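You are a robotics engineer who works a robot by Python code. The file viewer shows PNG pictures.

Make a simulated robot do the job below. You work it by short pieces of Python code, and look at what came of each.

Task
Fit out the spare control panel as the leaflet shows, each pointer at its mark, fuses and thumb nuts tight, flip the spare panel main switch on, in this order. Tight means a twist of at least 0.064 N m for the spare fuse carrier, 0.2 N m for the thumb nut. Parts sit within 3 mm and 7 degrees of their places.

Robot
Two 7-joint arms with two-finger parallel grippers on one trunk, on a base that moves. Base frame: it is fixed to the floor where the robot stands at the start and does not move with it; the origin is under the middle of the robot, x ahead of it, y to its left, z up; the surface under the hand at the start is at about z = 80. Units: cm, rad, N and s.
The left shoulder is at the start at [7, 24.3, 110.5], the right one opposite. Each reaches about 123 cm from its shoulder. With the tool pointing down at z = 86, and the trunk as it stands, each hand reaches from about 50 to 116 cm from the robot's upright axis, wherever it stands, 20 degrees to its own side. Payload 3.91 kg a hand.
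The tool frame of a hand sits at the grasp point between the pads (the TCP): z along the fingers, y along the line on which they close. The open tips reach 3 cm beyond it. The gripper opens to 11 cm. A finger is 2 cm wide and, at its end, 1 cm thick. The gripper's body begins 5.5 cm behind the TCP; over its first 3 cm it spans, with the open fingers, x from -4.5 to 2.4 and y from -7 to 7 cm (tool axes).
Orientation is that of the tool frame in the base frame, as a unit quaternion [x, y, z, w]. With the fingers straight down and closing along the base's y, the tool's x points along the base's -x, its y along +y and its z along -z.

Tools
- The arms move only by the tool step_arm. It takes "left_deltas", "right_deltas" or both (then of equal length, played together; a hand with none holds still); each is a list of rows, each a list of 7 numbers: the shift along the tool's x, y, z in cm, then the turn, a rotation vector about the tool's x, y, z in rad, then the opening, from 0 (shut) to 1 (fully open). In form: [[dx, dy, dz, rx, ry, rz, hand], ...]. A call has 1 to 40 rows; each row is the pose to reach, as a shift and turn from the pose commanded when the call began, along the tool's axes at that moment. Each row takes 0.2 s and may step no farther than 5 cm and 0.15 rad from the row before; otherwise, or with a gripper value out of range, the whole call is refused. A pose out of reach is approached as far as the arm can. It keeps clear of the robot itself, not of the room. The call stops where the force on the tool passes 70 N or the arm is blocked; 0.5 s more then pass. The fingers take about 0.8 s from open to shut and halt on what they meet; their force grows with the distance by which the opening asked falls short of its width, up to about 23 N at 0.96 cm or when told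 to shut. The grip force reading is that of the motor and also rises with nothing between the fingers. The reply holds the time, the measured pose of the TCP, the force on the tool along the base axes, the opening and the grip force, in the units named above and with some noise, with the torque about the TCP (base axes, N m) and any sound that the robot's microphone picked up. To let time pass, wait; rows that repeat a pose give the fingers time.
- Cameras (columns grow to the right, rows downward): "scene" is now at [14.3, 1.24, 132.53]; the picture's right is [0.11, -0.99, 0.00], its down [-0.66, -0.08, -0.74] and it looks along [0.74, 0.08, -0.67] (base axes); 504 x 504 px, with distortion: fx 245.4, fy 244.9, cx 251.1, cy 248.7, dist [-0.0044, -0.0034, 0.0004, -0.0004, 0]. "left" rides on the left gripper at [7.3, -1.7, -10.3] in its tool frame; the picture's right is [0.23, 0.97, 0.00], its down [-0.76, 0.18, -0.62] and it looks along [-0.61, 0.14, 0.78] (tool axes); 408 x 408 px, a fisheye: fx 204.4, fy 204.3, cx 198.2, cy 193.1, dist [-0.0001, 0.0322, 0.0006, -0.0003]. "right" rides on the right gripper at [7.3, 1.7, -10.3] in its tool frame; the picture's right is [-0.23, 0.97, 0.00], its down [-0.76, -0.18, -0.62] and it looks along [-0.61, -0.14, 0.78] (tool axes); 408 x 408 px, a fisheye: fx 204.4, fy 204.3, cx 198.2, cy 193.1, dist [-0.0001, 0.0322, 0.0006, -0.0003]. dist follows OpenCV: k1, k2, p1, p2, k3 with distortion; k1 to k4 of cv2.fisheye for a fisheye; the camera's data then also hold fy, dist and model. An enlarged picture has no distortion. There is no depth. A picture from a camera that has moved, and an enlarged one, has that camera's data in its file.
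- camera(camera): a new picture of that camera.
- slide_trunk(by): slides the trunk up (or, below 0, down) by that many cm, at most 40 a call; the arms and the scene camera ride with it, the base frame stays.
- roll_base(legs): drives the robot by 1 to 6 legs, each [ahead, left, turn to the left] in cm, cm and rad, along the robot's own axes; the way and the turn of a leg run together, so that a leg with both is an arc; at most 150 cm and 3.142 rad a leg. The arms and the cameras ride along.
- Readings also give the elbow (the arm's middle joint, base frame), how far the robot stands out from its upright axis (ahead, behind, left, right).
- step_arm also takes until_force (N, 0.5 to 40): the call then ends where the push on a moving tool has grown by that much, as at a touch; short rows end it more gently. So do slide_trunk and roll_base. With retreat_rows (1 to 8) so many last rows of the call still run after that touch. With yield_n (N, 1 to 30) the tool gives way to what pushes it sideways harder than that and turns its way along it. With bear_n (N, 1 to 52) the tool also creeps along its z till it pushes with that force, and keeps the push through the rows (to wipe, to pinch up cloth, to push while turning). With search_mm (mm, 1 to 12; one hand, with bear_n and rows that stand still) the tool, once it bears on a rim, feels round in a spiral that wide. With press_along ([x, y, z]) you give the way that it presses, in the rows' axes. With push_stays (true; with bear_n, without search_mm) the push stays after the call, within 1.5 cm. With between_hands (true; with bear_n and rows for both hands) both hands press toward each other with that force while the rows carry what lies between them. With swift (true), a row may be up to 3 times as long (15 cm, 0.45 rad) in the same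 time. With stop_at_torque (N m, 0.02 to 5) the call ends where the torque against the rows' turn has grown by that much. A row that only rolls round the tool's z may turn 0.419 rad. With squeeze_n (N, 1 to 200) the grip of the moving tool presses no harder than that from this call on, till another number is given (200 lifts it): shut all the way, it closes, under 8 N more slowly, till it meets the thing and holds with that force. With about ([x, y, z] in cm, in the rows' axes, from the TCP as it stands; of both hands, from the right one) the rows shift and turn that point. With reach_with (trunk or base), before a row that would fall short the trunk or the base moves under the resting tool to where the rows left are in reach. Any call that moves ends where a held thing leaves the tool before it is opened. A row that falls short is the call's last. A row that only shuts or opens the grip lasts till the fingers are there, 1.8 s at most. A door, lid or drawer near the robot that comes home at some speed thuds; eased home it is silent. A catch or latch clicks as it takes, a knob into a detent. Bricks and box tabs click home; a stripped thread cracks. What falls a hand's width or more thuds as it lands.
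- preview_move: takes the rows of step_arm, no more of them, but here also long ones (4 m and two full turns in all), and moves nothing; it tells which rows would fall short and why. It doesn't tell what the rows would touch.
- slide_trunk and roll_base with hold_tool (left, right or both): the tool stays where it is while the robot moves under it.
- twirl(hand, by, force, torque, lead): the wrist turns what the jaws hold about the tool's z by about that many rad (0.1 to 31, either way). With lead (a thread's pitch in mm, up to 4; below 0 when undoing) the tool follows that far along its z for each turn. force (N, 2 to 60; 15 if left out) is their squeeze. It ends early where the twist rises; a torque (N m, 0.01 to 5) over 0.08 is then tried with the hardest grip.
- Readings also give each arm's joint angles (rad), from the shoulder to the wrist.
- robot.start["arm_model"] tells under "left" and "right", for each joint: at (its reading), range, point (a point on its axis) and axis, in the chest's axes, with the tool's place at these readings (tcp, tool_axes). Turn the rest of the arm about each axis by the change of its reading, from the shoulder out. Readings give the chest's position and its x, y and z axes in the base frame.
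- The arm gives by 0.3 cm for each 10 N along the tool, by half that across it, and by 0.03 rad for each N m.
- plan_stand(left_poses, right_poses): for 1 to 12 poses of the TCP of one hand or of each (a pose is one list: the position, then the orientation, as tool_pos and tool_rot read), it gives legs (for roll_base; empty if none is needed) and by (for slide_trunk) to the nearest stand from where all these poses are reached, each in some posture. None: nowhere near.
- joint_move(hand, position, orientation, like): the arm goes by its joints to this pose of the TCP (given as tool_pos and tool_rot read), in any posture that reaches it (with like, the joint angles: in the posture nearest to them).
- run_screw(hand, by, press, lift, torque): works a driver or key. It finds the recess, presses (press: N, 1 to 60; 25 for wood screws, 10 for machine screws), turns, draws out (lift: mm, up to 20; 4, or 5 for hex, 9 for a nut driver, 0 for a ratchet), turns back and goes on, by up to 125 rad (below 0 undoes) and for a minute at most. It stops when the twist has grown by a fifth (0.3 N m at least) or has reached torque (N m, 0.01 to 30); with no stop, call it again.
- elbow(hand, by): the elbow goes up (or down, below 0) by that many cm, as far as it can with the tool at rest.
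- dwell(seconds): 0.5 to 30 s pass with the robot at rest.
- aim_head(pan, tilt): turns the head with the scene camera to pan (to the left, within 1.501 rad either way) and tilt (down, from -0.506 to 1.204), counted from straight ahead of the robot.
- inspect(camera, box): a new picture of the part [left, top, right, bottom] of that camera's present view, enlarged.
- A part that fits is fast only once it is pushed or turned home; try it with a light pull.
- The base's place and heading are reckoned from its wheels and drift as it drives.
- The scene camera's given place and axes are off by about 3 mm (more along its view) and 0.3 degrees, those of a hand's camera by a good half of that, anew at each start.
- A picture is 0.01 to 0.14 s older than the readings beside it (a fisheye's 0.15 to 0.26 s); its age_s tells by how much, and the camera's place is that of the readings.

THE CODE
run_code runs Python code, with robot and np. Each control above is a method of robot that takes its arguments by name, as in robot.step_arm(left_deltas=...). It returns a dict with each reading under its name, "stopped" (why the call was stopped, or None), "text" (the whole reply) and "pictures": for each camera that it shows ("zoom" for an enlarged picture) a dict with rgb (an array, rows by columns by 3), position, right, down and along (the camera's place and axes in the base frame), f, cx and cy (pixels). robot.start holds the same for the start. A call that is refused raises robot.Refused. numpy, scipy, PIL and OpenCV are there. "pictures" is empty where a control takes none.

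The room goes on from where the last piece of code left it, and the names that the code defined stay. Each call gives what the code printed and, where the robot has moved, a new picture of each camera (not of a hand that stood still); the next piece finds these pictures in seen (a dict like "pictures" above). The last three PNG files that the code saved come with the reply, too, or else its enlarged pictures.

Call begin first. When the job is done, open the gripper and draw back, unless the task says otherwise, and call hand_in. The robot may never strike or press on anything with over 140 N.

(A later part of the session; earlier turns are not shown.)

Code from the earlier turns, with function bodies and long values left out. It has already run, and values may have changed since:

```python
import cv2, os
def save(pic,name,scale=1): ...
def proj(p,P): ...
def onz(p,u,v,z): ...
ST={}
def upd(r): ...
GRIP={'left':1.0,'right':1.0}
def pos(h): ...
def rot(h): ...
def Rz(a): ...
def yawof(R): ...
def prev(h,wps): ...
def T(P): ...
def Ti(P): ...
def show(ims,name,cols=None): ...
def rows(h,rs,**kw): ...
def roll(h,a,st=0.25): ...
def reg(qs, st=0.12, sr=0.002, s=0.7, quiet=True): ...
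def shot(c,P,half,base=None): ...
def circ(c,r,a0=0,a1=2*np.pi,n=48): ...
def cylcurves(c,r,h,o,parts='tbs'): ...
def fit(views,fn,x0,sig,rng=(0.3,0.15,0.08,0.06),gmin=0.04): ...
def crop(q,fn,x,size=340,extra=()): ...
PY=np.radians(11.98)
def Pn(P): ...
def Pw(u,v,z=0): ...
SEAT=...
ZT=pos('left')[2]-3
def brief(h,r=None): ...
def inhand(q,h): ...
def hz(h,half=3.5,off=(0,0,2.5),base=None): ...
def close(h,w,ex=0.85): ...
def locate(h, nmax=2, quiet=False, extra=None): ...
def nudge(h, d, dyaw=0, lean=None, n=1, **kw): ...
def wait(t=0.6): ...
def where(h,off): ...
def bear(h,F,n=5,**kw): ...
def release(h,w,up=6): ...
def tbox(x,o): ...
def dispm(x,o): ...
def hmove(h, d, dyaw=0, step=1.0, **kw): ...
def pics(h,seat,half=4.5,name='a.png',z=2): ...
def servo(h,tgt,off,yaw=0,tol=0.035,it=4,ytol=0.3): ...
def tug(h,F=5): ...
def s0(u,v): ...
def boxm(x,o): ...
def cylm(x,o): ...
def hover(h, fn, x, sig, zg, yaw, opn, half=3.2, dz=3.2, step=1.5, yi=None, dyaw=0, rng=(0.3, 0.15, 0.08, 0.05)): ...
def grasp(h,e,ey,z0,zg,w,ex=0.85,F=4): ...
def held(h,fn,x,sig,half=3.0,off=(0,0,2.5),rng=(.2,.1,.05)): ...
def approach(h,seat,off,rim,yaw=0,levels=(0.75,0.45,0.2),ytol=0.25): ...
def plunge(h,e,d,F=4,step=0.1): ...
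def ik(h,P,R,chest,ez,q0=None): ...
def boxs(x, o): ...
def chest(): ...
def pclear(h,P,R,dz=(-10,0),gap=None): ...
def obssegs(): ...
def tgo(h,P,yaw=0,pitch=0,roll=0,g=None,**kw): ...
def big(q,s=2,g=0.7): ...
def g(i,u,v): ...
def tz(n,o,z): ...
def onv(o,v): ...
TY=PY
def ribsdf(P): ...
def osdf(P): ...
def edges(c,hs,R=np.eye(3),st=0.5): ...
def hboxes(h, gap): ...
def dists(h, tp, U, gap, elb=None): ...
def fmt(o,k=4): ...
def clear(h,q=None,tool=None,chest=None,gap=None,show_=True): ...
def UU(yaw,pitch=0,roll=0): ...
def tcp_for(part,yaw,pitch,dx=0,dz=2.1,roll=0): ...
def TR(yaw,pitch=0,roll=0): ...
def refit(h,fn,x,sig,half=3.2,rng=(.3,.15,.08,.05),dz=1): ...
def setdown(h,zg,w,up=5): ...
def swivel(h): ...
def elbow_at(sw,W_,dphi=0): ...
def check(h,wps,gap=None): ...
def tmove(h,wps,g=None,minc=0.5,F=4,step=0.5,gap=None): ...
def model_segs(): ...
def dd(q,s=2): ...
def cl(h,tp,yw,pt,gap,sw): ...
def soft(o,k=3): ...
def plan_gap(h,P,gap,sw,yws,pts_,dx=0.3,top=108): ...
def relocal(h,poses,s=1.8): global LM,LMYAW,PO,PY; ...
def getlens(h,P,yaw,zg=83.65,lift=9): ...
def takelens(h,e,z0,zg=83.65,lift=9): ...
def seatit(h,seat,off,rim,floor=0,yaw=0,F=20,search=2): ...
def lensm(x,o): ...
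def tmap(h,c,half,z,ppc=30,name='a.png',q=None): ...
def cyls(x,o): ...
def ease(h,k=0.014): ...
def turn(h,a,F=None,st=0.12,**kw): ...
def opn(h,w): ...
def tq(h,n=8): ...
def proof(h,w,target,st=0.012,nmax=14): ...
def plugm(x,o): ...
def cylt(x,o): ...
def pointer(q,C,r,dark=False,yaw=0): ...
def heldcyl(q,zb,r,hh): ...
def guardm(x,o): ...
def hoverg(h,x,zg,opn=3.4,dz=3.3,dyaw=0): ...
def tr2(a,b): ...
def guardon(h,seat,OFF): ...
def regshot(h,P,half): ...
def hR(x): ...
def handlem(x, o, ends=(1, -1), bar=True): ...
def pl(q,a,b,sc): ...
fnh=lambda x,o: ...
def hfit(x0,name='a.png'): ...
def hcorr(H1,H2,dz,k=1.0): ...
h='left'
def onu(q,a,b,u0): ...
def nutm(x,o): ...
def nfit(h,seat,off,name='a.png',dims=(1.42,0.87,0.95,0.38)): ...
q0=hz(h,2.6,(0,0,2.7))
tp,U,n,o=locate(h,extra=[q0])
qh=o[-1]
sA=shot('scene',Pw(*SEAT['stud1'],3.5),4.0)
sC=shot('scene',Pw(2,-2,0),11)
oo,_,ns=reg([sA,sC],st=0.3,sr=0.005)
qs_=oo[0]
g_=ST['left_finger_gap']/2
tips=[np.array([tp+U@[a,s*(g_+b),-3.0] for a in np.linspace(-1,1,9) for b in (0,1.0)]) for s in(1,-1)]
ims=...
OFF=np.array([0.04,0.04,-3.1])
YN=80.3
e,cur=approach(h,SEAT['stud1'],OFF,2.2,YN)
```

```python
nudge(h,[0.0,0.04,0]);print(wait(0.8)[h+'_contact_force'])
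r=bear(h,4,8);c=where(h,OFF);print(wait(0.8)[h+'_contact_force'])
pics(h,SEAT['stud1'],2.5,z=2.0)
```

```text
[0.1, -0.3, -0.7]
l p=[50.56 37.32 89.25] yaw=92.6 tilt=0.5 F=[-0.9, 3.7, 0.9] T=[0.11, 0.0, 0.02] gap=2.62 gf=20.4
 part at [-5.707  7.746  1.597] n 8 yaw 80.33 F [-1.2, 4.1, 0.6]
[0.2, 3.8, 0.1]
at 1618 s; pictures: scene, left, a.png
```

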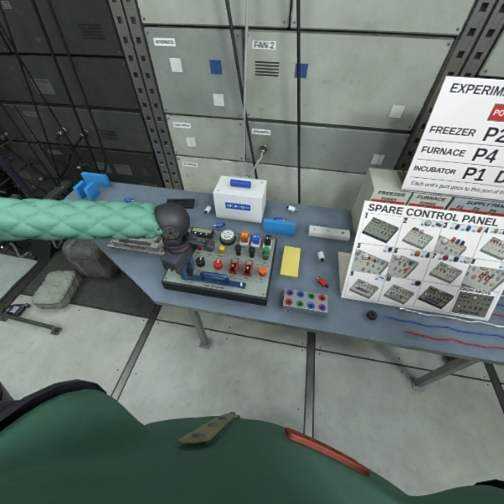

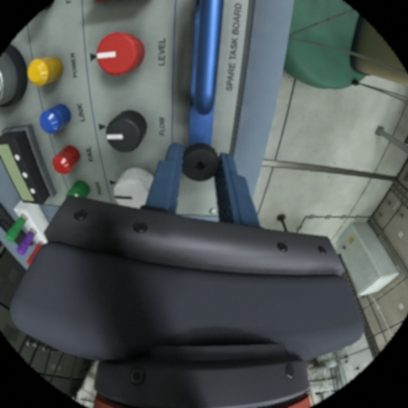

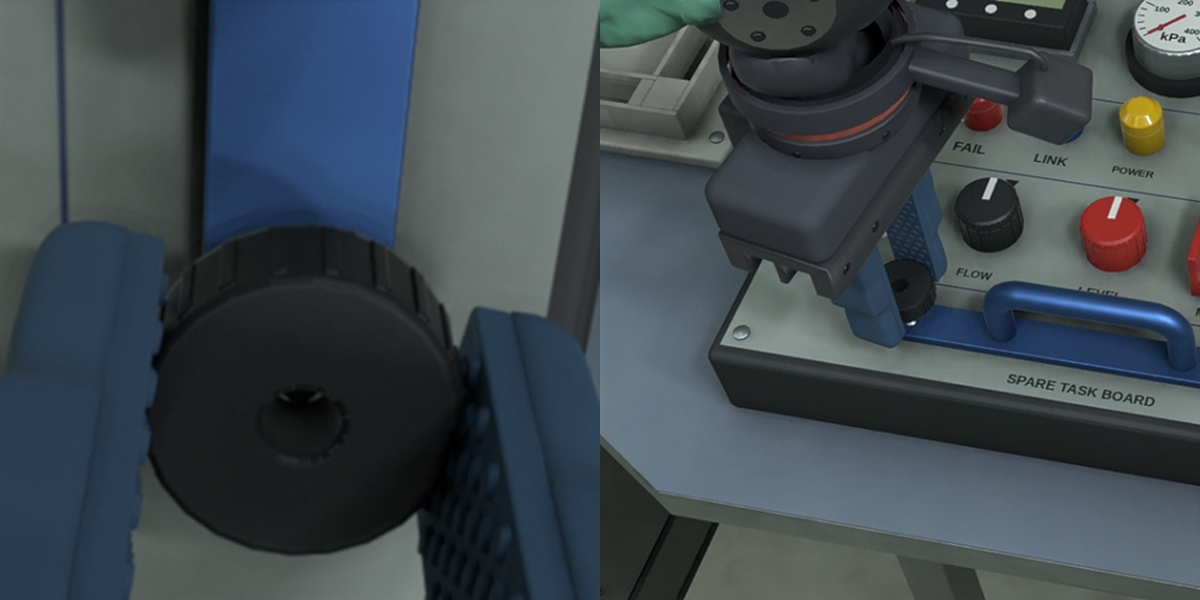

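```python
ease(h);r=bear(h,4,10);c=where(h,OFF);ease(h);r=bear(h,4.5,8);c=where(h,OFF)
pics(h,SEAT['stud1'],2.5,z=1.5)
```

```text
ease [-0.5  4.   0.4] -> [0.9, 1.7, 0.4]
l p=[50.68 37.46 88.67] yaw=92.5 tilt=0.4 F=[1.4, 1.0, 3.9] T=[0.0, 0.02, 0.04] gap=2.62 gf=20.4
 part at [-5.707  7.806  0.951] n 8 yaw 80.32 F [0.9, 1.1, 3.4]
 ease [1.5 0.7 3.8] -> [1.2, 0.8, 3.5]
l p=[50.69 37.46 88.67] yaw=92.5 tilt=0.4 F=[1.1, 1.1, 2.8] T=[0.02, 0.02, 0.04] gap=2.62 gf=20.4
 part at [-5.707  7.806  0.95 ] n 8 yaw 80.31 F [1.4, 1.5, 3.6]
at 1627 s; pictures: scene, left, a.png
```

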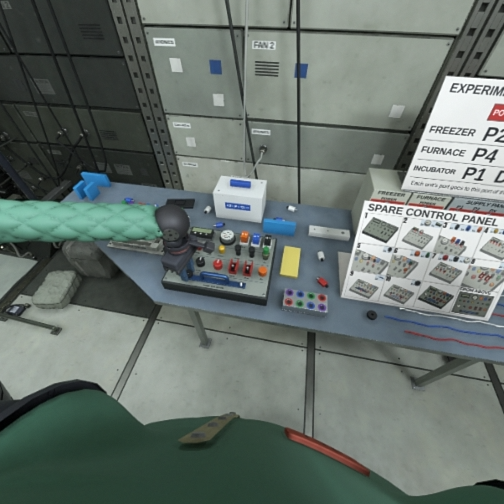

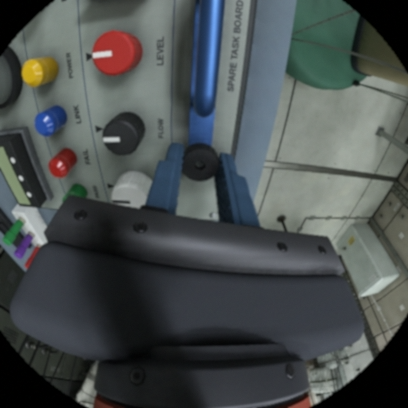

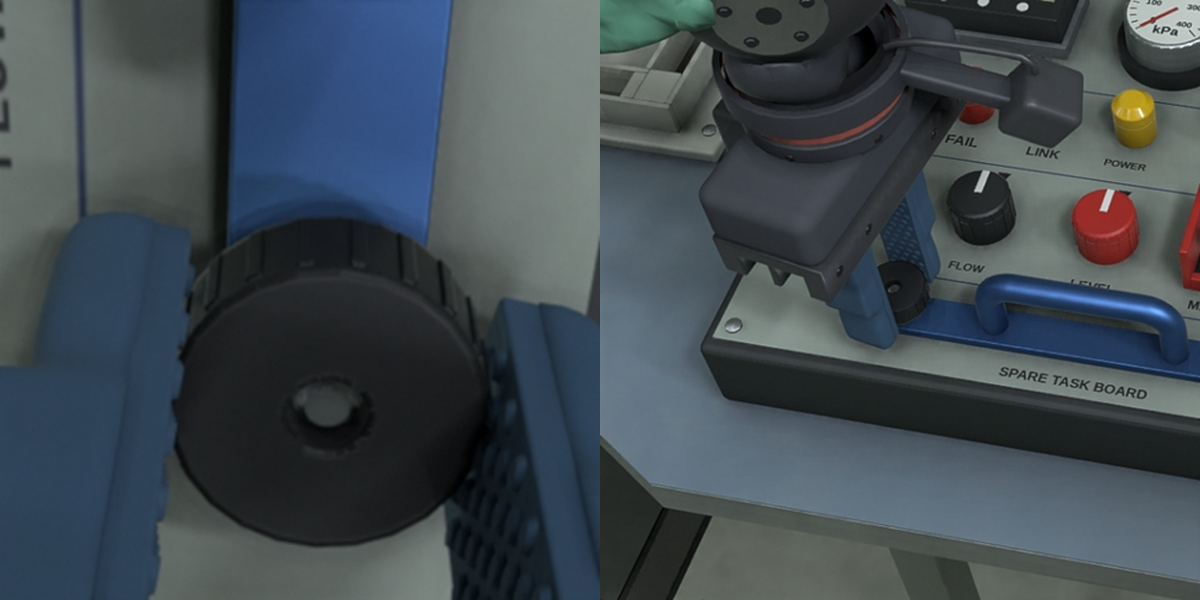

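```python
rows(h,[[0,0,-0.08,0,0,0,GRIP[h]]]*2);opn(h,3.4)
O0=np.array([0,0.02,-3.0])
cur,o=servo(h,[*SEAT['stud1'],1.2],O0,YN,tol=0.04,it=4)
close(h,2.6,0.85);ease(h,0.01)
r=bear(h,4,6);c0=where(h,O0)
r=turn(h,1.4,4.5,stop_at_torque=0.15);print(r['stopped']);c1=where(h,O0)
r=turn(h,1.4,4.5,stop_at_torque=0.15);print(r['stopped']);c2=where(h,O0)
print(tq(h));pics(h,SEAT['stud1'],2.5,z=1.5)
```

```text
servo n=8 err [ 0.043 -0.151  0.168] yaw -0.01 lean [-0.261  0.215]
 servo n=8 err [ 0.05  -0.043  0.08 ] yaw -0.01 lean [-0.263  0.182]
 servo n=8 err [-0.04   0.042 -0.009] yaw -0.01 lean [-0.224  0.19 ]
 servo n=8 err [-0.042  0.045 -0.007] yaw -0.01 lean [-0.223  0.191]
l p=[50.61 37.32 88.7 ] yaw=92.4 tilt=0.2 F=[-3.0, -0.8, 0.5] T=[0.04, 0.05, 0.03] gap=2.60 gf=20.8
 ease [-3.   0.4 -1.2] -> [0.6, 0.1, 0.6]
l p=[50.6  37.32 88.7 ] yaw=92.4 tilt=0.3 F=[0.6, 1.5, 4.2] T=[0.01, 0.01, -0.01] gap=2.60 gf=20.7
 part at [-5.727  7.56   1.19 ] n 8 yaw 80.31 F [1.4, 0.3, 3.5]
l p=[50.58 37.35 88.68] yaw=12.5 tilt=0.1 F=[-0.4, 1.2, 3.2] T=[0.02, -0.03, 0.02] gap=2.60 gf=21.0
None
 part at [-5.734  7.623  1.154] n 4 yaw 0.30 F [0.6, 1.6, 3.1]
l p=[50.6  37.37 88.65] yaw=-68.0 tilt=0.3 F=[0.5, 2.1, 3.6] T=[0.04, 0.01, 0.04] gap=2.60 gf=20.4
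None
 part at [-5.663  7.642  1.138] n 4 yaw -80.12 F [-0.2, 3.9, 4.3]
(np.float64(-0.008749999999999999), np.float64(0.007590598625931948))
at 1649 s; pictures: scene, left, a.png
```

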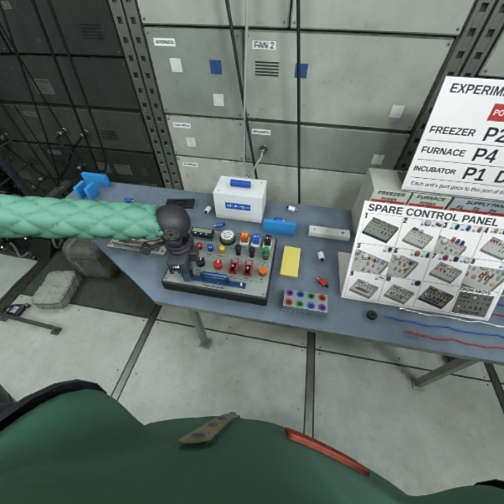

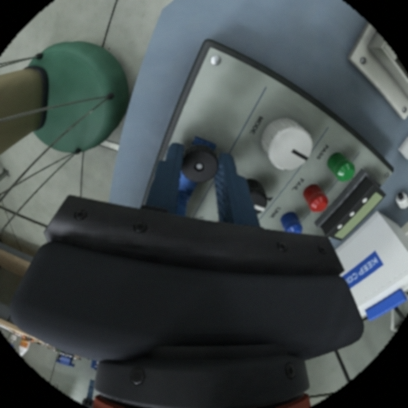

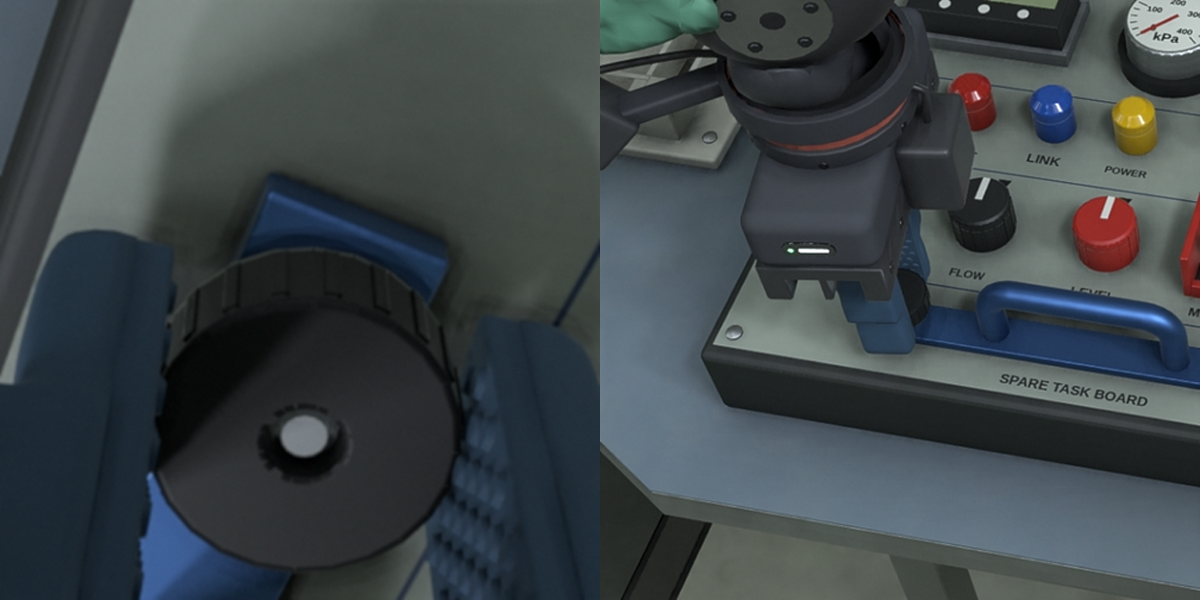

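```python
rows(h,[[0,0,-0.08,0,0,0,GRIP[h]]]*2);opn(h,3.4);roll(h,-2.8);
cur,o=servo(h,[*SEAT['stud1'],1.15],O0,YN,tol=0.04,it=4)
roll(h,0.7);wait()
r=upd(robot.twirl(hand=h,by=12.5,force=15,torque=0.3,lead=1.1));print(r['text'][-600:]);GRIP[h]=ST[h+'_finger_gap']/11;brief(h,r);clear(h)
c=where(h,O0);pics(h,SEAT['stud1'],2.5,z=1.5)
```

```text
servo n=8 err [0.096 0.074 0.099] yaw -0.06 lean [0.033 0.053]
 servo n=8 err [-0.004  0.003 -0.023] yaw -0.01 lean [0.041 0.079]
, 0.0, 0.004]
right_contact_force: [-0.6, 0.2, 1.1]
right_mean force: [-0.07, -0.31, 0.04]
right_wrist_torque: [0.0, 0.01, 0.01]
right_finger_gap: 2.41
right_gripper_force: 0.1
right_joint angles: [1.48, 1.799, -1.532, 2.155, -1.588, 1.506, -2.789]
right_elbow: [19.24, -77.69, 128.2]
trunk travel left (down, up): [-71.5, 22.5]
robot x, y, heading: [5.16, -1.22, 0.202]
stands out: [58.2, 27.0, 80.6, 85.6]
chest position: [5.94, -1.07, 127.33]
chest axes: [[0.9802, 0.1982, -0.0048], [-0.1982, 0.9802, 0.0014], [0.005, -0.0004, 1.0]]
head pan, tilt: [0.202, 0.852]
fingers rolled: 12.497
strokes: 5
l p=[50.65 37.29 88.48] yaw=-123.8 tilt=0.5 F=[0.1, 1.0, -0.6] T=[-0.01, 0.03, 0.01] gap=4.07 gf=0.2 | fingers rolled: 12.497 / strokes: 5
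clear l cam-rod2 17.9, arm-rod2 20.1, rail-vials 23.4, neck-rod2 23.8
 part at [-5.686  7.58   1.007] n 9 yaw -135.93 F [-0.8, 0.1, -0.3]
at 1695 s; pictures: scene, left, a.png
```

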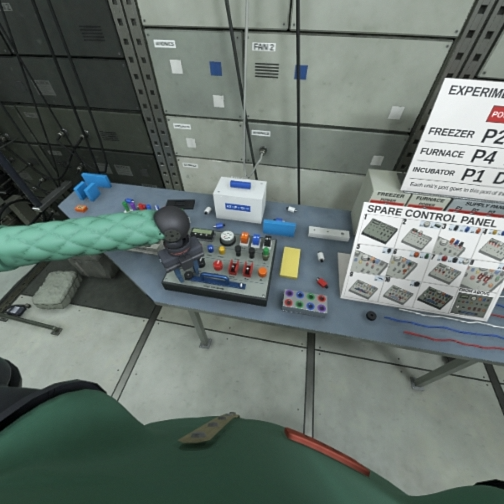

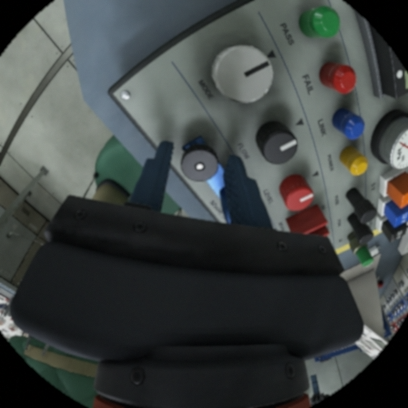

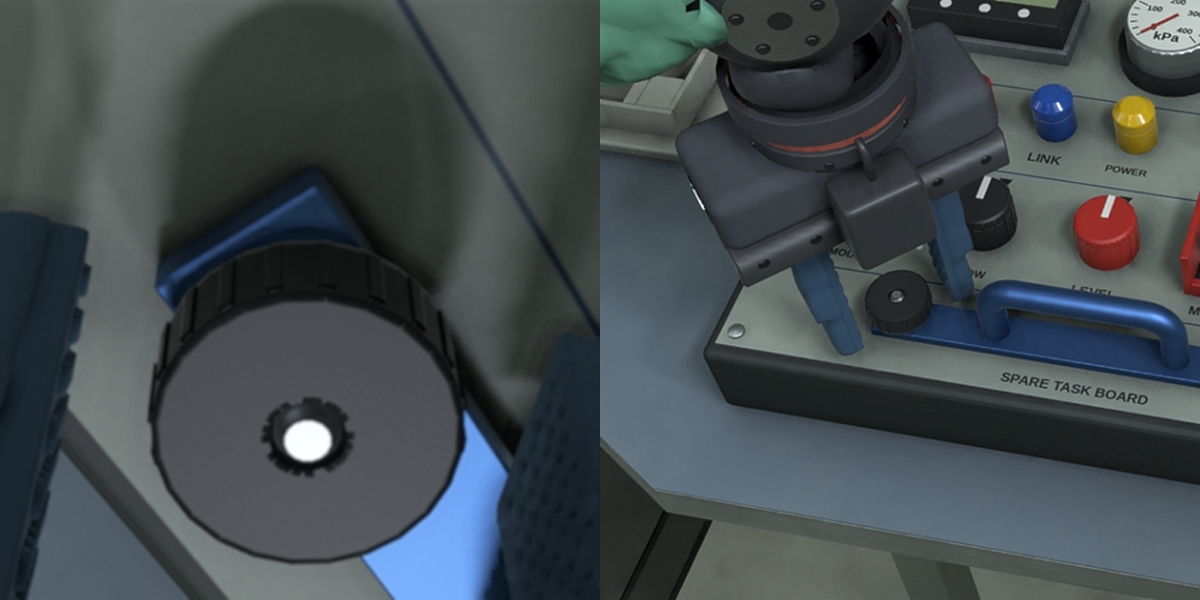

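```python
print(T(ST['left_elbow']),ST['left_joint angles'])
opn(h,3.5);roll(h,-3.0);wait()
cur,o=servo(h,[*SEAT['stud1'],0.95],O0,36,tol=0.05,it=3,ytol=3)
r=upd(robot.twirl(hand=h,by=19,force=15,torque=0.3,lead=1.1));print(r['stopped'],'|',r['text'][-260:]);GRIP[h]=ST[h+'_finger_gap']/11;brief(h,r);clear(h)
c=where(h,O0);pics(h,SEAT['stud1'],2.5,z=1.5)
```

```text
[-29.624  91.543 110.81 ] [0.817, 1.147, -1.185, 2.311, 1.147, -1.527, -1.248]
 servo n=7 err [ 0.127 -0.003 -0.061] yaw 0.35 lean [0.04  0.484]
 servo n=8 err [-0.04  -0.027 -0.153] yaw 0.32 lean [0.013 0.435]
 servo n=6 err [ 0.006 -0.007 -0.02 ] yaw 0.36 lean [0.104 0.437]
it turns too hard, or the strokes slip, at about 0.20 N m | ]
chest position: [5.95, -1.07, 127.31]
chest axes: [[0.9802, 0.1982, -0.0048], [-0.1981, 0.9802, 0.0014], [0.005, -0.0005, 1.0]]
head pan, tilt: [0.202, 0.852]
fingers rolled: 9.931
strokes: 5
stopped: it turns too hard, or the strokes slip, at about 0.20 N m
l p=[50.61 37.17 88.4 ] yaw=-152.6 tilt=0.9 F=[-0.1, -0.4, -1.0] T=[-0.01, -0.02, 0.01] gap=4.11 gf=0.1 | fingers rolled: 9.931 / strokes: 5 / stopped: it turns too hard, or the strokes slip, at about 0.20 N m
clear l cam-rod2 17.5, arm-rod2 20.0, rail-rod2 22.6, neck-rod2 23.8
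 part at [-5.751  7.539  0.78 ] n 9 yaw -164.76 F [-0.1, 0.7, -0.1]
at 1739 s; pictures: scene, left, a.png
```

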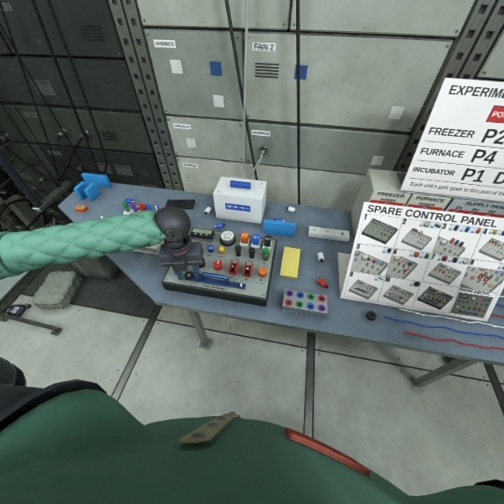

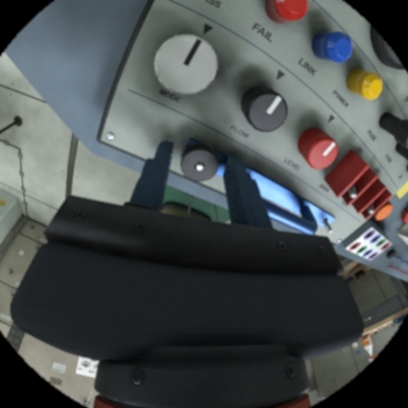

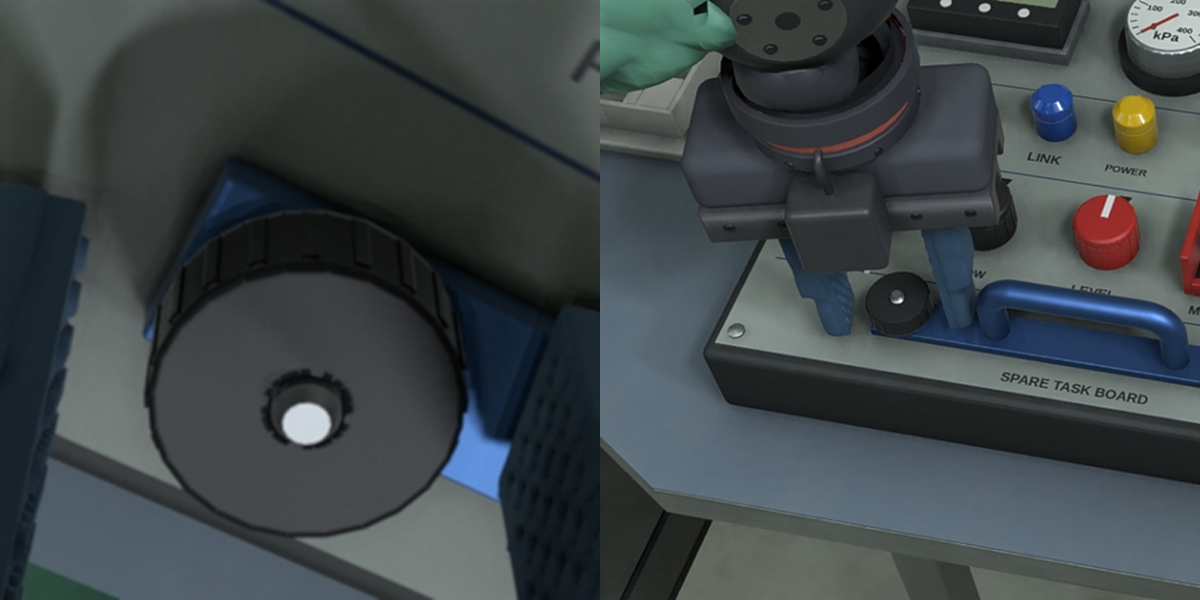

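```python
opn(h,3.4);roll(h,-3.3);upd(robot.elbow(hand=h,by=8));wait()
cur,o=servo(h,[*SEAT['stud1'],0.68],O0,60,tol=0.04,it=4,ytol=3)
best_=proof(h,2.6,0.27,st=0.02,nmax=12);print(best_)
pics(h,SEAT['stud1'],2.5,z=1.5)
```

```text
servo n=2 err [ 0.018 -0.007 -0.095] yaw 35.77 lean [0.73 0.39]
 servo n=7 err [ 0.089  0.061 -0.041] yaw 0.04 lean [0.066 0.1  ]
 servo n=7 err [-0.042 -0.066 -0.105] yaw 0.05 lean [0.102 0.099]
 servo n=7 err [-0.036  0.035  0.024] yaw 0.05 lean [0.093 0.115]
l p=[50.68 37.25 88.2 ] yaw=72.0 tilt=0.6 F=[-2.3, 1.2, 1.1] T=[0.07, 0.18, -0.03] gap=2.54 gf=19.4
open -0.010 shut 0.055 +-0.009
 turned 0.020 twist 0.037 +-0.010 yaw 71.0 [-4.6, -0.2, 1.7]
 turned 0.040 twist 0.042 +-0.014 yaw 69.6 [-4.3, 0.2, 0.9]
 turned 0.060 twist 0.062 +-0.013 yaw 68.7 [-3.7, 0.1, 1.7]
 turned 0.080 twist 0.067 +-0.008 yaw 67.8 [-3.9, -1.2, -0.2]
 turned 0.100 twist 0.078 +-0.005 yaw 66.3 [-4.1, -1.4, 0.8]
 turned 0.120 twist 0.097 +-0.012 yaw 65.3 [-4.7, -2.0, 0.8]
 turned 0.140 twist 0.095 +-0.012 yaw 64.2 [1.2, 1.5, 0.7]
 turned 0.160 twist 0.050 +-0.011 yaw 62.8 [-4.5, 4.0, 0.1]
 turned 0.180 twist 0.032 +-0.009 yaw 61.7 [-4.6, 4.7, 1.9]
 turned 0.200 twist 0.067 +-0.004 yaw 60.9 [-2.1, 0.2, 0.8]
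 turned 0.220 twist 0.067 +-0.006 yaw 59.3 [-2.3, -2.5, 0.1]
 turned 0.240 twist 0.063 +-0.017 yaw 58.6 [-3.7, 0.0, 2.0]
0.09666666666666668
at 1802 s; pictures: scene, left, a.png
```

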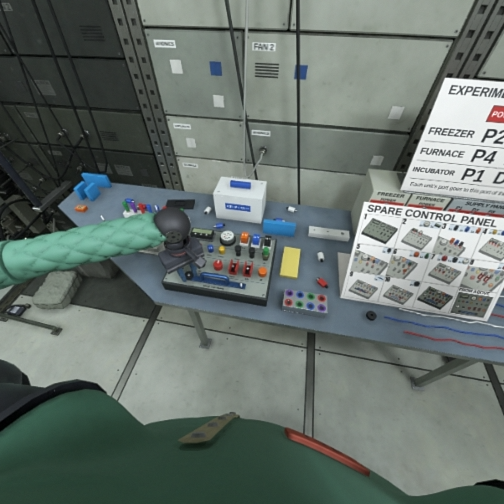

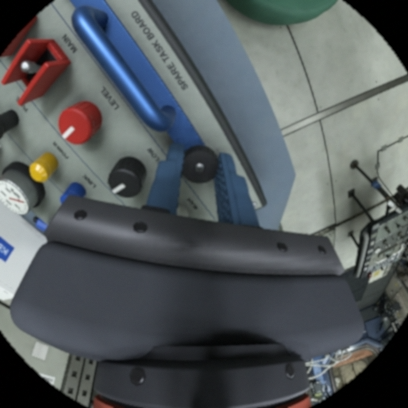

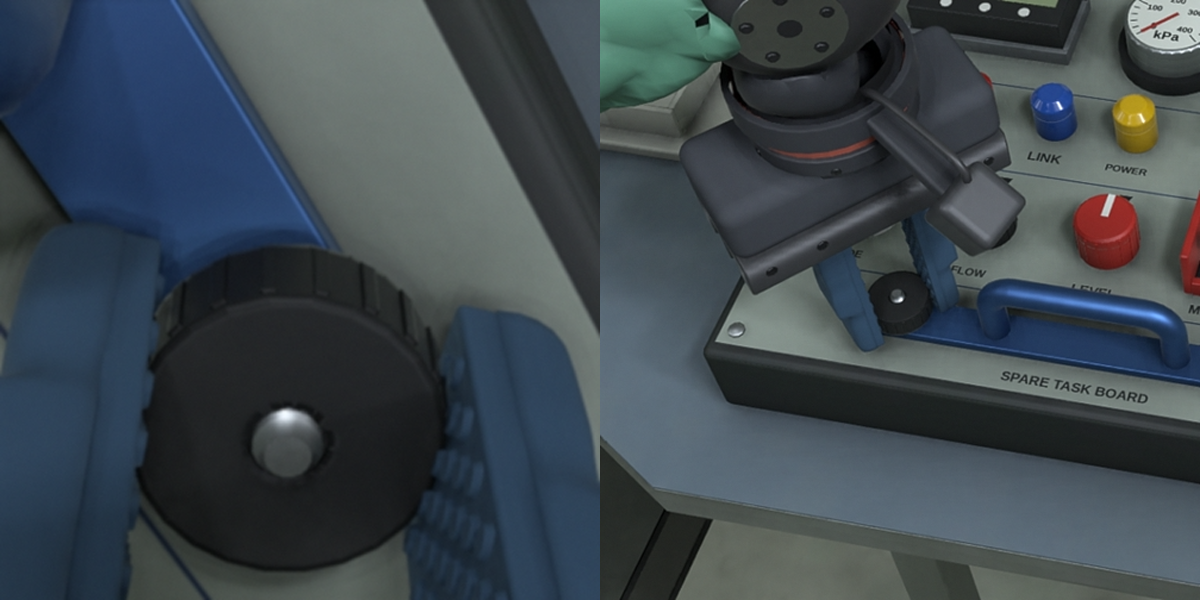

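```python
def ridge(h,seat=None):
    # unrolled side of the nut as the hand camera sees it, by angle in the hand frame
    q=inhand(hz(h,2.0,(0,0,2.5)),h);x,s=fit([q],cylm,[0,0.02,ZTOP,1.35,0.95],[.3,.2,0.001,.03,.05],rng=(.2,.1,.05))
    A=np.radians(np.arange(120,240,0.25));Z=np.linspace(x[2]-0.15,x[2]-0.8,40)
    Q=np.array([[x[0]+x[3]*np.cos(a),x[1]+x[3]*np.sin(a),z] for z in Z for a in A]);uv=proj(q,Q).astype(np.float32)
    im=cv2.remap(q['rgb'],uv[:,0].reshape(len(Z),-1),uv[:,1].reshape(len(Z),-1),cv2.INTER_CUBIC).astype(float).mean(2)
    return im,x
def strip(ims,name='a.png'):
    o=np.vstack([np.vstack([np.clip((i-i.mean())*9+128,0,255),np.full((3,i.shape[1]),255)]) for i in ims]).astype(np.uint8);save(cv2.resize(np.dstack([o]*3),None,fx=2,fy=2),name)
ZTOP=-1.85
rows(h,[[0,0,0,0,0,0,0]]*2);brief(h,wait(0.5))
RI=[ridge(h)];y0=yawof(rot(h))
for k in range(3):
    r=rows(h,[[0,0,0,0,0,0.08,0]]);print('after turn',r['left_wrist_torque'],r['left_contact_force'],'yaw %.1f'%yawof(rot(h)),r['time'])
    print('  then',[wait(0.5)['left_wrist_torque'][2] for i in range(3)]);RI.append(ridge(h))
strip([r_[0] for r_ in RI]);print([r_[1] for r_ in RI])
```

```text
l p=[50.69 37.25 88.16] yaw=58.6 tilt=0.3 F=[-2.5, -0.5, 0.7] T=[-0.03, 0.0, 0.04] gap=2.53 gf=18.9
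after turn [-0.08, 0.0, 0.23] [-0.6, 3.7, 1.0] yaw 54.0 1803.9
  then [0.1, 0.06, 0.08]
after turn [0.06, 0.15, 0.23] [-4.0, 2.2, 0.4] yaw 49.8 1805.9
  then [0.08, 0.09, 0.09]
after turn [0.13, 0.14, 0.26] [-1.5, 3.5, 1.4] yaw 45.2 1807.9
  then [0.15, 0.07, 0.04]
[array([ 0.137,  0.033, -1.85 ,  1.366,  0.971]), array([ 0.142,  0.034, -1.85 ,  1.367,  0.96 ]), array([ 0.149,  0.028, -1.85 ,  1.367,  0.963]), array([ 0.15 ,  0.032, -1.85 ,  1.362,  0.979])]
at 1809 s; pictures: scene, left, a.png
```

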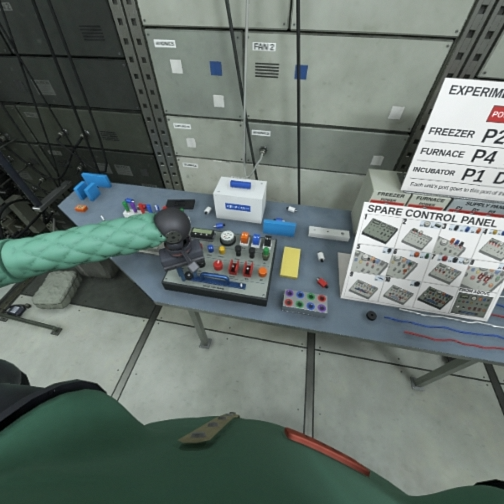

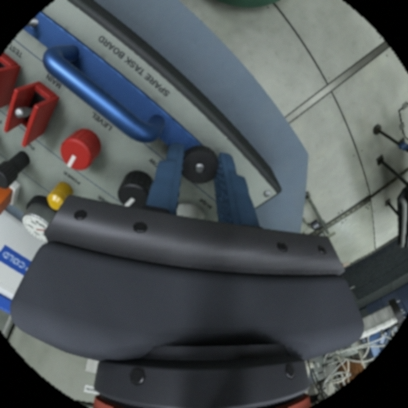

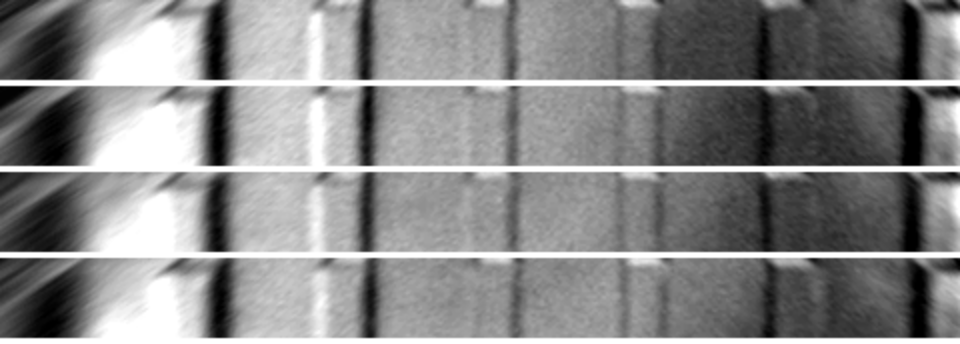

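```python
RI=RI[-1:]
for k in range(6):
    r=rows(h,[[0,0,0,0,0,0.08,0]]) if k%2==0 else rows(h,[[0,0,0,0,0,0.02*i,0] for i in range(1,5)])
    t_=r['left_wrist_torque'][2];print('fast' if k%2==0 else 'slow',r['left_wrist_torque'],r['left_contact_force'],'yaw %.1f'%yawof(rot(h)),r['time'],r.get('heard') if 'heard' in r['text'] else '')
    print('  then',[wait(0.5)['left_wrist_torque'][2] for i in range(3)]);RI.append(ridge(h))
    if t_>=0.33: break
strip([r_[0] for r_ in RI])
```

```text
fast [-0.05, -0.02, 0.26] [-1.6, 4.0, 0.8] yaw 40.3 1810.1 
  then [0.06, 0.1, 0.08]
slow [-0.03, -0.04, 0.25] [-2.6, 0.2, 0.4] yaw 36.0 1812.6 
  then [0.14, 0.11, 0.08]
fast [-0.04, 0.02, 0.28] [-3.9, -0.9, 0.8] yaw 31.2 1814.6 
  then [0.06, 0.11, 0.05]
slow [-0.03, 0.0, 0.22] [-3.5, 0.0, 0.3] yaw 26.6 1817.3 
  then [0.13, 0.06, 0.08]
fast [0.06, -0.01, 0.24] [-1.1, 0.6, 2.0] yaw 22.3 1819.3 
  then [0.14, 0.08, 0.09]
slow [0.03, -0.03, 0.1] [1.2, 0.2, -4.2] yaw 17.5 1822.4 
  then [0.1, 0.11, 0.08]
at 1824 s; pictures: scene, left, a.png
```

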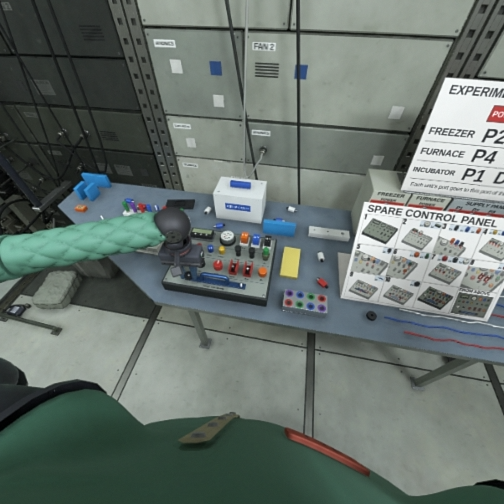

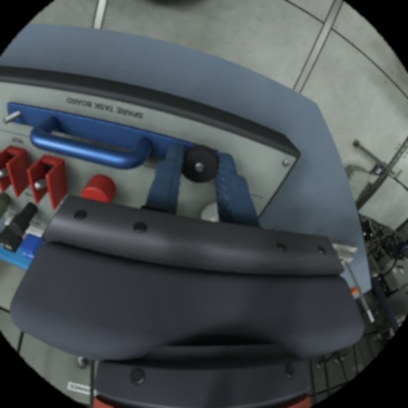

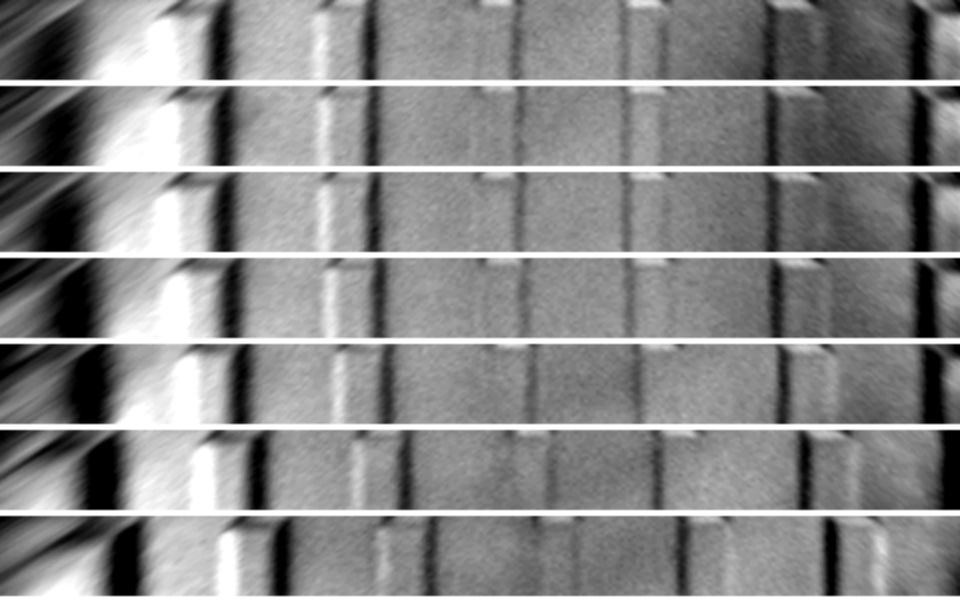

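```python
def shift(a,b):
    pa=np.gradient(cv2.GaussianBlur(a[8:36].mean(0)[None],(0,0),1.5)[0]);pb=np.gradient(cv2.GaussianBlur(b[8:36].mean(0)[None],(0,0),1.5)[0])
    S_=range(-10,32);c=[np.dot(pa[90:400],pb[90+s:400+s]) for s in S_];return S_[int(np.argmax(c))]*0.25
def snug(h,n=6,target=0.33,st=0.07):
    rows(h,[[0,0,0,0,0,0,0]]*2);r=wait(0.5);print('shut gap',r[h+'_finger_gap'],'gf',r[h+'_gripper_force'],r[h+'_contact_force'],r[h+'_wrist_torque'])
    RI=[ridge(h)[0]];tt=[]
    for k in range(n):
        r=rows(h,[[0,0,0,0,0,st,0]]);t_=r[h+'_wrist_torque'][2];tt.append(t_);wait(0.5);RI.append(ridge(h)[0]);sl=shift(RI[-2],RI[-1])
        print('  twist %.2f'%t_,r[h+'_contact_force'],'slip %.1f of %.1f deg'%(sl,np.degrees(st)),r.get('heard') if 'heard' in r['text'] else '')
        if t_>=target or sl>0.6*np.degrees(st): break
    strip(RI);return tt
opn(h,3.3);roll(h,-0.9);wait()
cur,o=servo(h,[*SEAT['stud1'],0.62],O0,60,tol=0.04,it=3,ytol=4)
tt=snug(h)
```

```text
servo n=8 err [-0.05  -0.064 -0.116] yaw 3.67 lean [0.122 0.208]
 servo n=7 err [ 0.024 -0.039  0.056] yaw 0.17 lean [0.189 0.176]
shut gap 2.55 gf 23.0 [-1.2, 4.7, 0.5] [0.06, -0.13, 0.0]
  twist 0.08 [-3.0, 0.6, -0.1] slip 4.0 of 4.0 deg
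at 1831 s; pictures: scene, left, a.png
```

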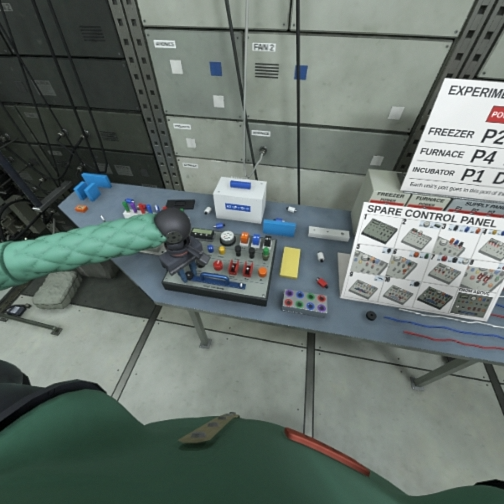

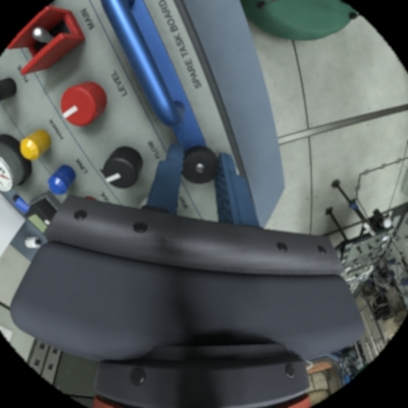

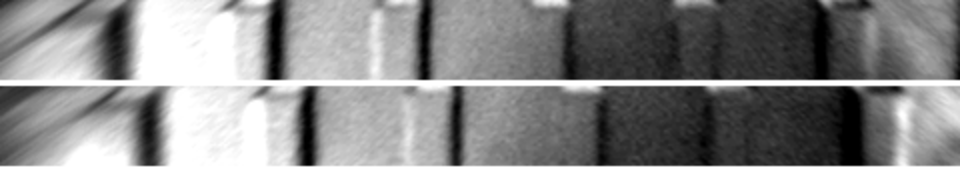

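```python
def snug2(h,n=12,target=0.33,st=0.07):
    RI=[ridge(h)[0]];tt=[];tot=0
    for k in range(n):
        r=rows(h,[[0,0,0,0,0,st,0]]);t_=r[h+'_wrist_torque'][2];tt.append(t_);r2=wait(0.5);RI.append(ridge(h)[0]);sl=shift(RI[-2],RI[-1]);tot+=np.degrees(st)-sl
        print('  twist %.2f rest %.2f'%(t_,r2[h+'_wrist_torque'][2]),r[h+'_contact_force'],'gap',r2[h+'_finger_gap'],'gf',r2[h+'_gripper_force'],'slip %.1f of %.1f deg'%(sl,np.degrees(st)),r.get('heard') if 'heard' in r['text'] else '')
        if t_>=target: break
    print('nut turned %.1f deg'%tot);strip(RI);return tt
tt=snug2(h)
```

```text
twist 0.15 rest 0.12 [-0.6, 4.7, -0.1] gap 2.49 gf 22.5 slip 3.5 of 4.0 deg 
  twist 0.31 rest 0.12 [-1.1, 3.1, -0.6] gap 2.52 gf 23.5 slip 2.2 of 4.0 deg 
  twist 0.36 rest 0.15 [-1.5, 0.3, 0.1] gap 2.52 gf 22.9 slip 0.2 of 4.0 deg 
nut turned 6.0 deg
at 1835 s; pictures: scene, left, a.png
```

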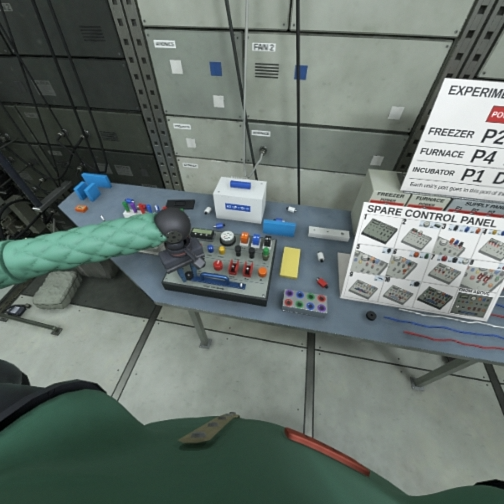

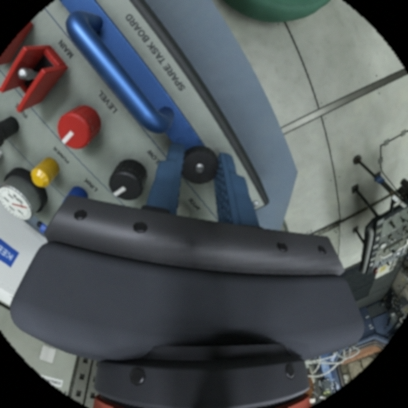

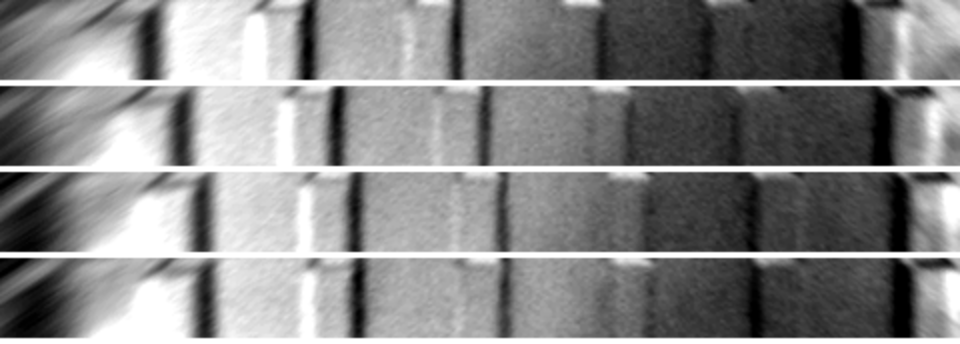

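```python
release(h,3.4,7);wait();b_=shot('scene',Pw(*SEAT['stud1'],1.2),3);save(b_['rgb'],'a.png')
tmove(h,[([-5,46,100],(0,0))],F=0,step=2,g=3.7/11)
print(ST['left_joint angles'],T(ST['left_elbow']),T(pos('right')))
for yw in (0,-30,-60):
    W=[(Ti([-7,20,100]),TR(yw/2,0),None),(Ti([-7,-8,98]),TR(yw,0),None),(Ti([-5,-8,88]),TR(yw,0),None),(Ti([-5,-8,83.3]),TR(yw,0),None)]
    check(h,W,3.7);prev(h,W)
```

```text
l p=[50.59 37.24 95.11] yaw=56.3 tilt=0.6 F=[-0.3, -0.1, -0.7] T=[0.01, -0.01, 0.02] gap=3.40 gf=0.0
 path worst at [-4.76  47.522 95.581] motor-rod2 23.6, rail-rod2 25.4, fing-vials 25.6, fing-rod2 26.0
[-4.883 46.026 99.9  ] elbow [-27.101  90.231 110.36 ] sw -105 clear l rail-rod2 25.1, fing-rod2 25.3, motor-rod2 26.2, fore-rod1 26.7
[0.845, 1.094, -0.958, 2.389, 1.319, -1.763, 1.183] [-27.101  90.231 110.36 ] [-10.529 -44.8   106.22 ]
 path worst at [-5.  -8.  83.3] fing-leaflet 3.6, motor-leaflet 4.5, rail-leaflet 6.1, neck-leaflet 7.7
every row is in reach
 path worst at [-5.  -8.  83.3] fing-leaflet 2.1, rail-leaflet 4.0, motor-leaflet 4.3, neck-leaflet 7.7
every row is in reach
 path worst at [-5.  -8.  83.3] fing-leaflet 1.3, rail-leaflet 3.0, motor-leaflet 5.2, fing-rib 5.7
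every row is in reach
at 1841 s; pictures: scene, left, a.png
```

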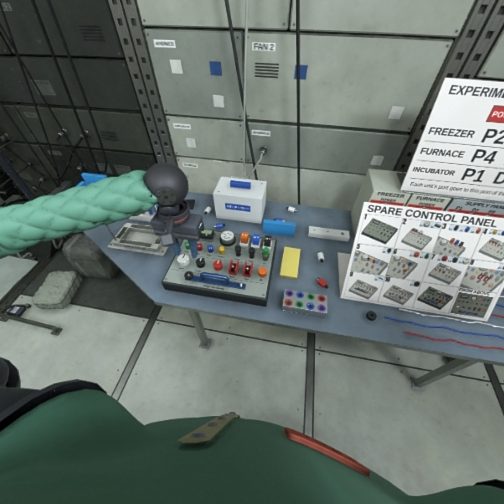

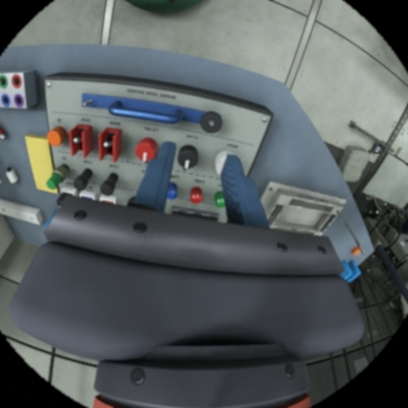

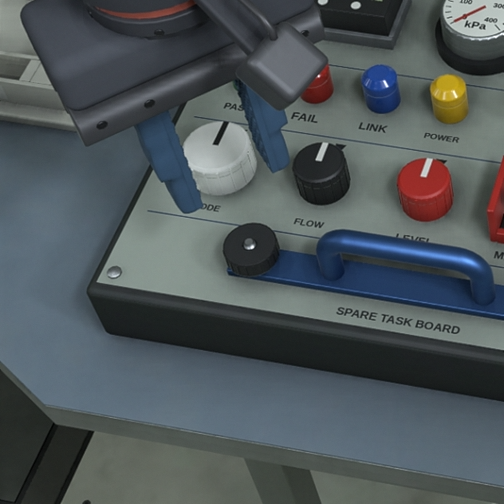

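```python
upd(robot.elbow(hand=h,by=12));wait();print(T(ST['left_elbow']))
tmove(h,[([-7,20,100],(0,0)),([-7,-8,98],(0,0)),([-5,-8,90],(0,0))],F=0,step=2.5,g=3.7/11);wait()
def nutt(x,o): return cylcurves(np.array([x[0],x[1],ZT+1.35]),x[3],x[4],o,'tbs')
q=shot(h,Ti([-5,-8,81]),3);m=np.array(q['rgb']).mean(2)<45
yy,xx=np.nonzero(m);P=onz(q,np.median(xx),np.median(yy),ZT+1.0);print(T(P))
x2,e,ey,z0,im=hover(h,nutt,[P[0],P[1],ZT+1.35,1.36,0.95],[.4,.4,0,.03,.1],83.22,np.degrees(TY),3.7,half=2.6,dz=3.4)
save(im,'a.png');print(T(ST['left_elbow']))
```

```text
[-25.486  91.677 122.2  ]
 path worst at [-5. -8. 90.] fing-leaflet 6.5, motor-leaflet 7.8, rail-leaflet 9.4, neck-leaflet 11.0
[-5.217 -8.012 90.22 ] elbow [  1.958  41.794 110.99 ] sw -100 clear l fing-leaflet 6.8, motor-leaflet 8.1, rail-leaflet 9.7, neck-leaflet 11.3
[-4.641 -7.895 81.02 ]
clear l fing-leaflet 4.6, motor-leaflet 5.9, rail-leaflet 7.5, neck-leaflet 9.1
hover fit [ 61.885 -17.192  81.37    1.378  -0.197] n=92/92 med=0.006 err [-0.164  0.096] yaw 0.00 z 86.48226006084421
[  1.453  42.259 109.59 ]
at 1853 s; pictures: scene, left, a.png
```

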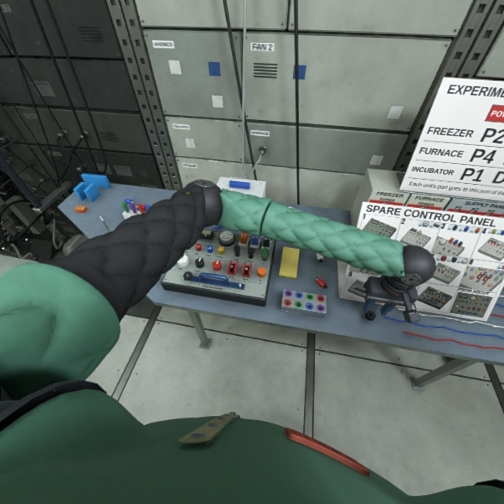

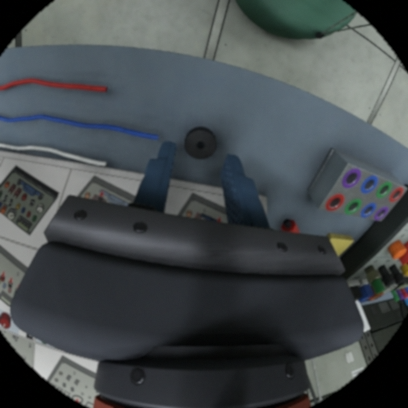

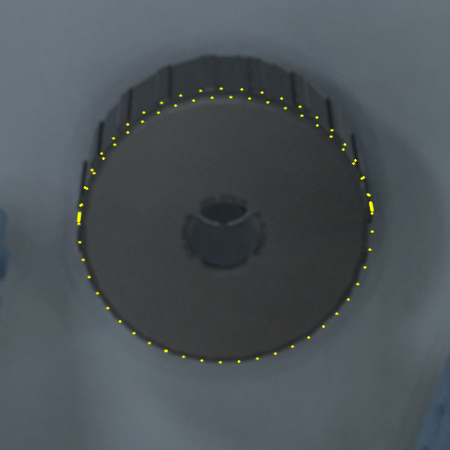

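```python
zg=grasp(h,e+np.array([-0.02,0,0]),0,z0,83.3,2.6,0.85);print(zg)
hmove(h,[0,0,5],step=1);wait()
q=inhand(hz(h,2.6,(0,0,2.5)),h);ZTOP=ZT+1.35-zg
xk,s=fit([q],cylm,[0,0.02,ZTOP,1.36,0.95],[.3,.2,0.001,.03,.03],rng=(.2,.1,.05));print(xk,s)
save(crop(q,cylm,xk,450),'a.png')
tmove(h,[([-7,-8,99],(0,0)),([-7,15,100],(0,0)),([-5,31,98],(20,0))],F=0,step=2.5)
print(ST["left joints allow a turn about the tool's z of"],ST['left_joint angles'])
```

```text
l p=[ 62.04 -17.13  83.39] yaw=11.8 tilt=0.2 F=[0.3, 0.5, 0.3] T=[0.01, 0.02, 0.0] gap=2.49 gf=18.6
83.35333333333334
[-0.023  0.026 -1.983  1.348  1.028] n=42/92 med=0.003
 path worst at [-5.145 -7.874 89.264] fing-leaflet 6.3, motor-leaflet 7.6, rail-leaflet 9.2, neck-leaflet 10.8
[-5.043 31.155 98.05 ] elbow [-11.587  81.204 116.87 ] sw -95 clear l fore-rod1 21.8, rail-leaflet 28.8, fing-leaflet 30.0, motor-coldbox 31.2
[4.887, -1.222] [1.312, 0.838, -1.531, 2.358, 1.332, -1.58, 1.873]
at 1865 s; pictures: scene, left, a.png
```

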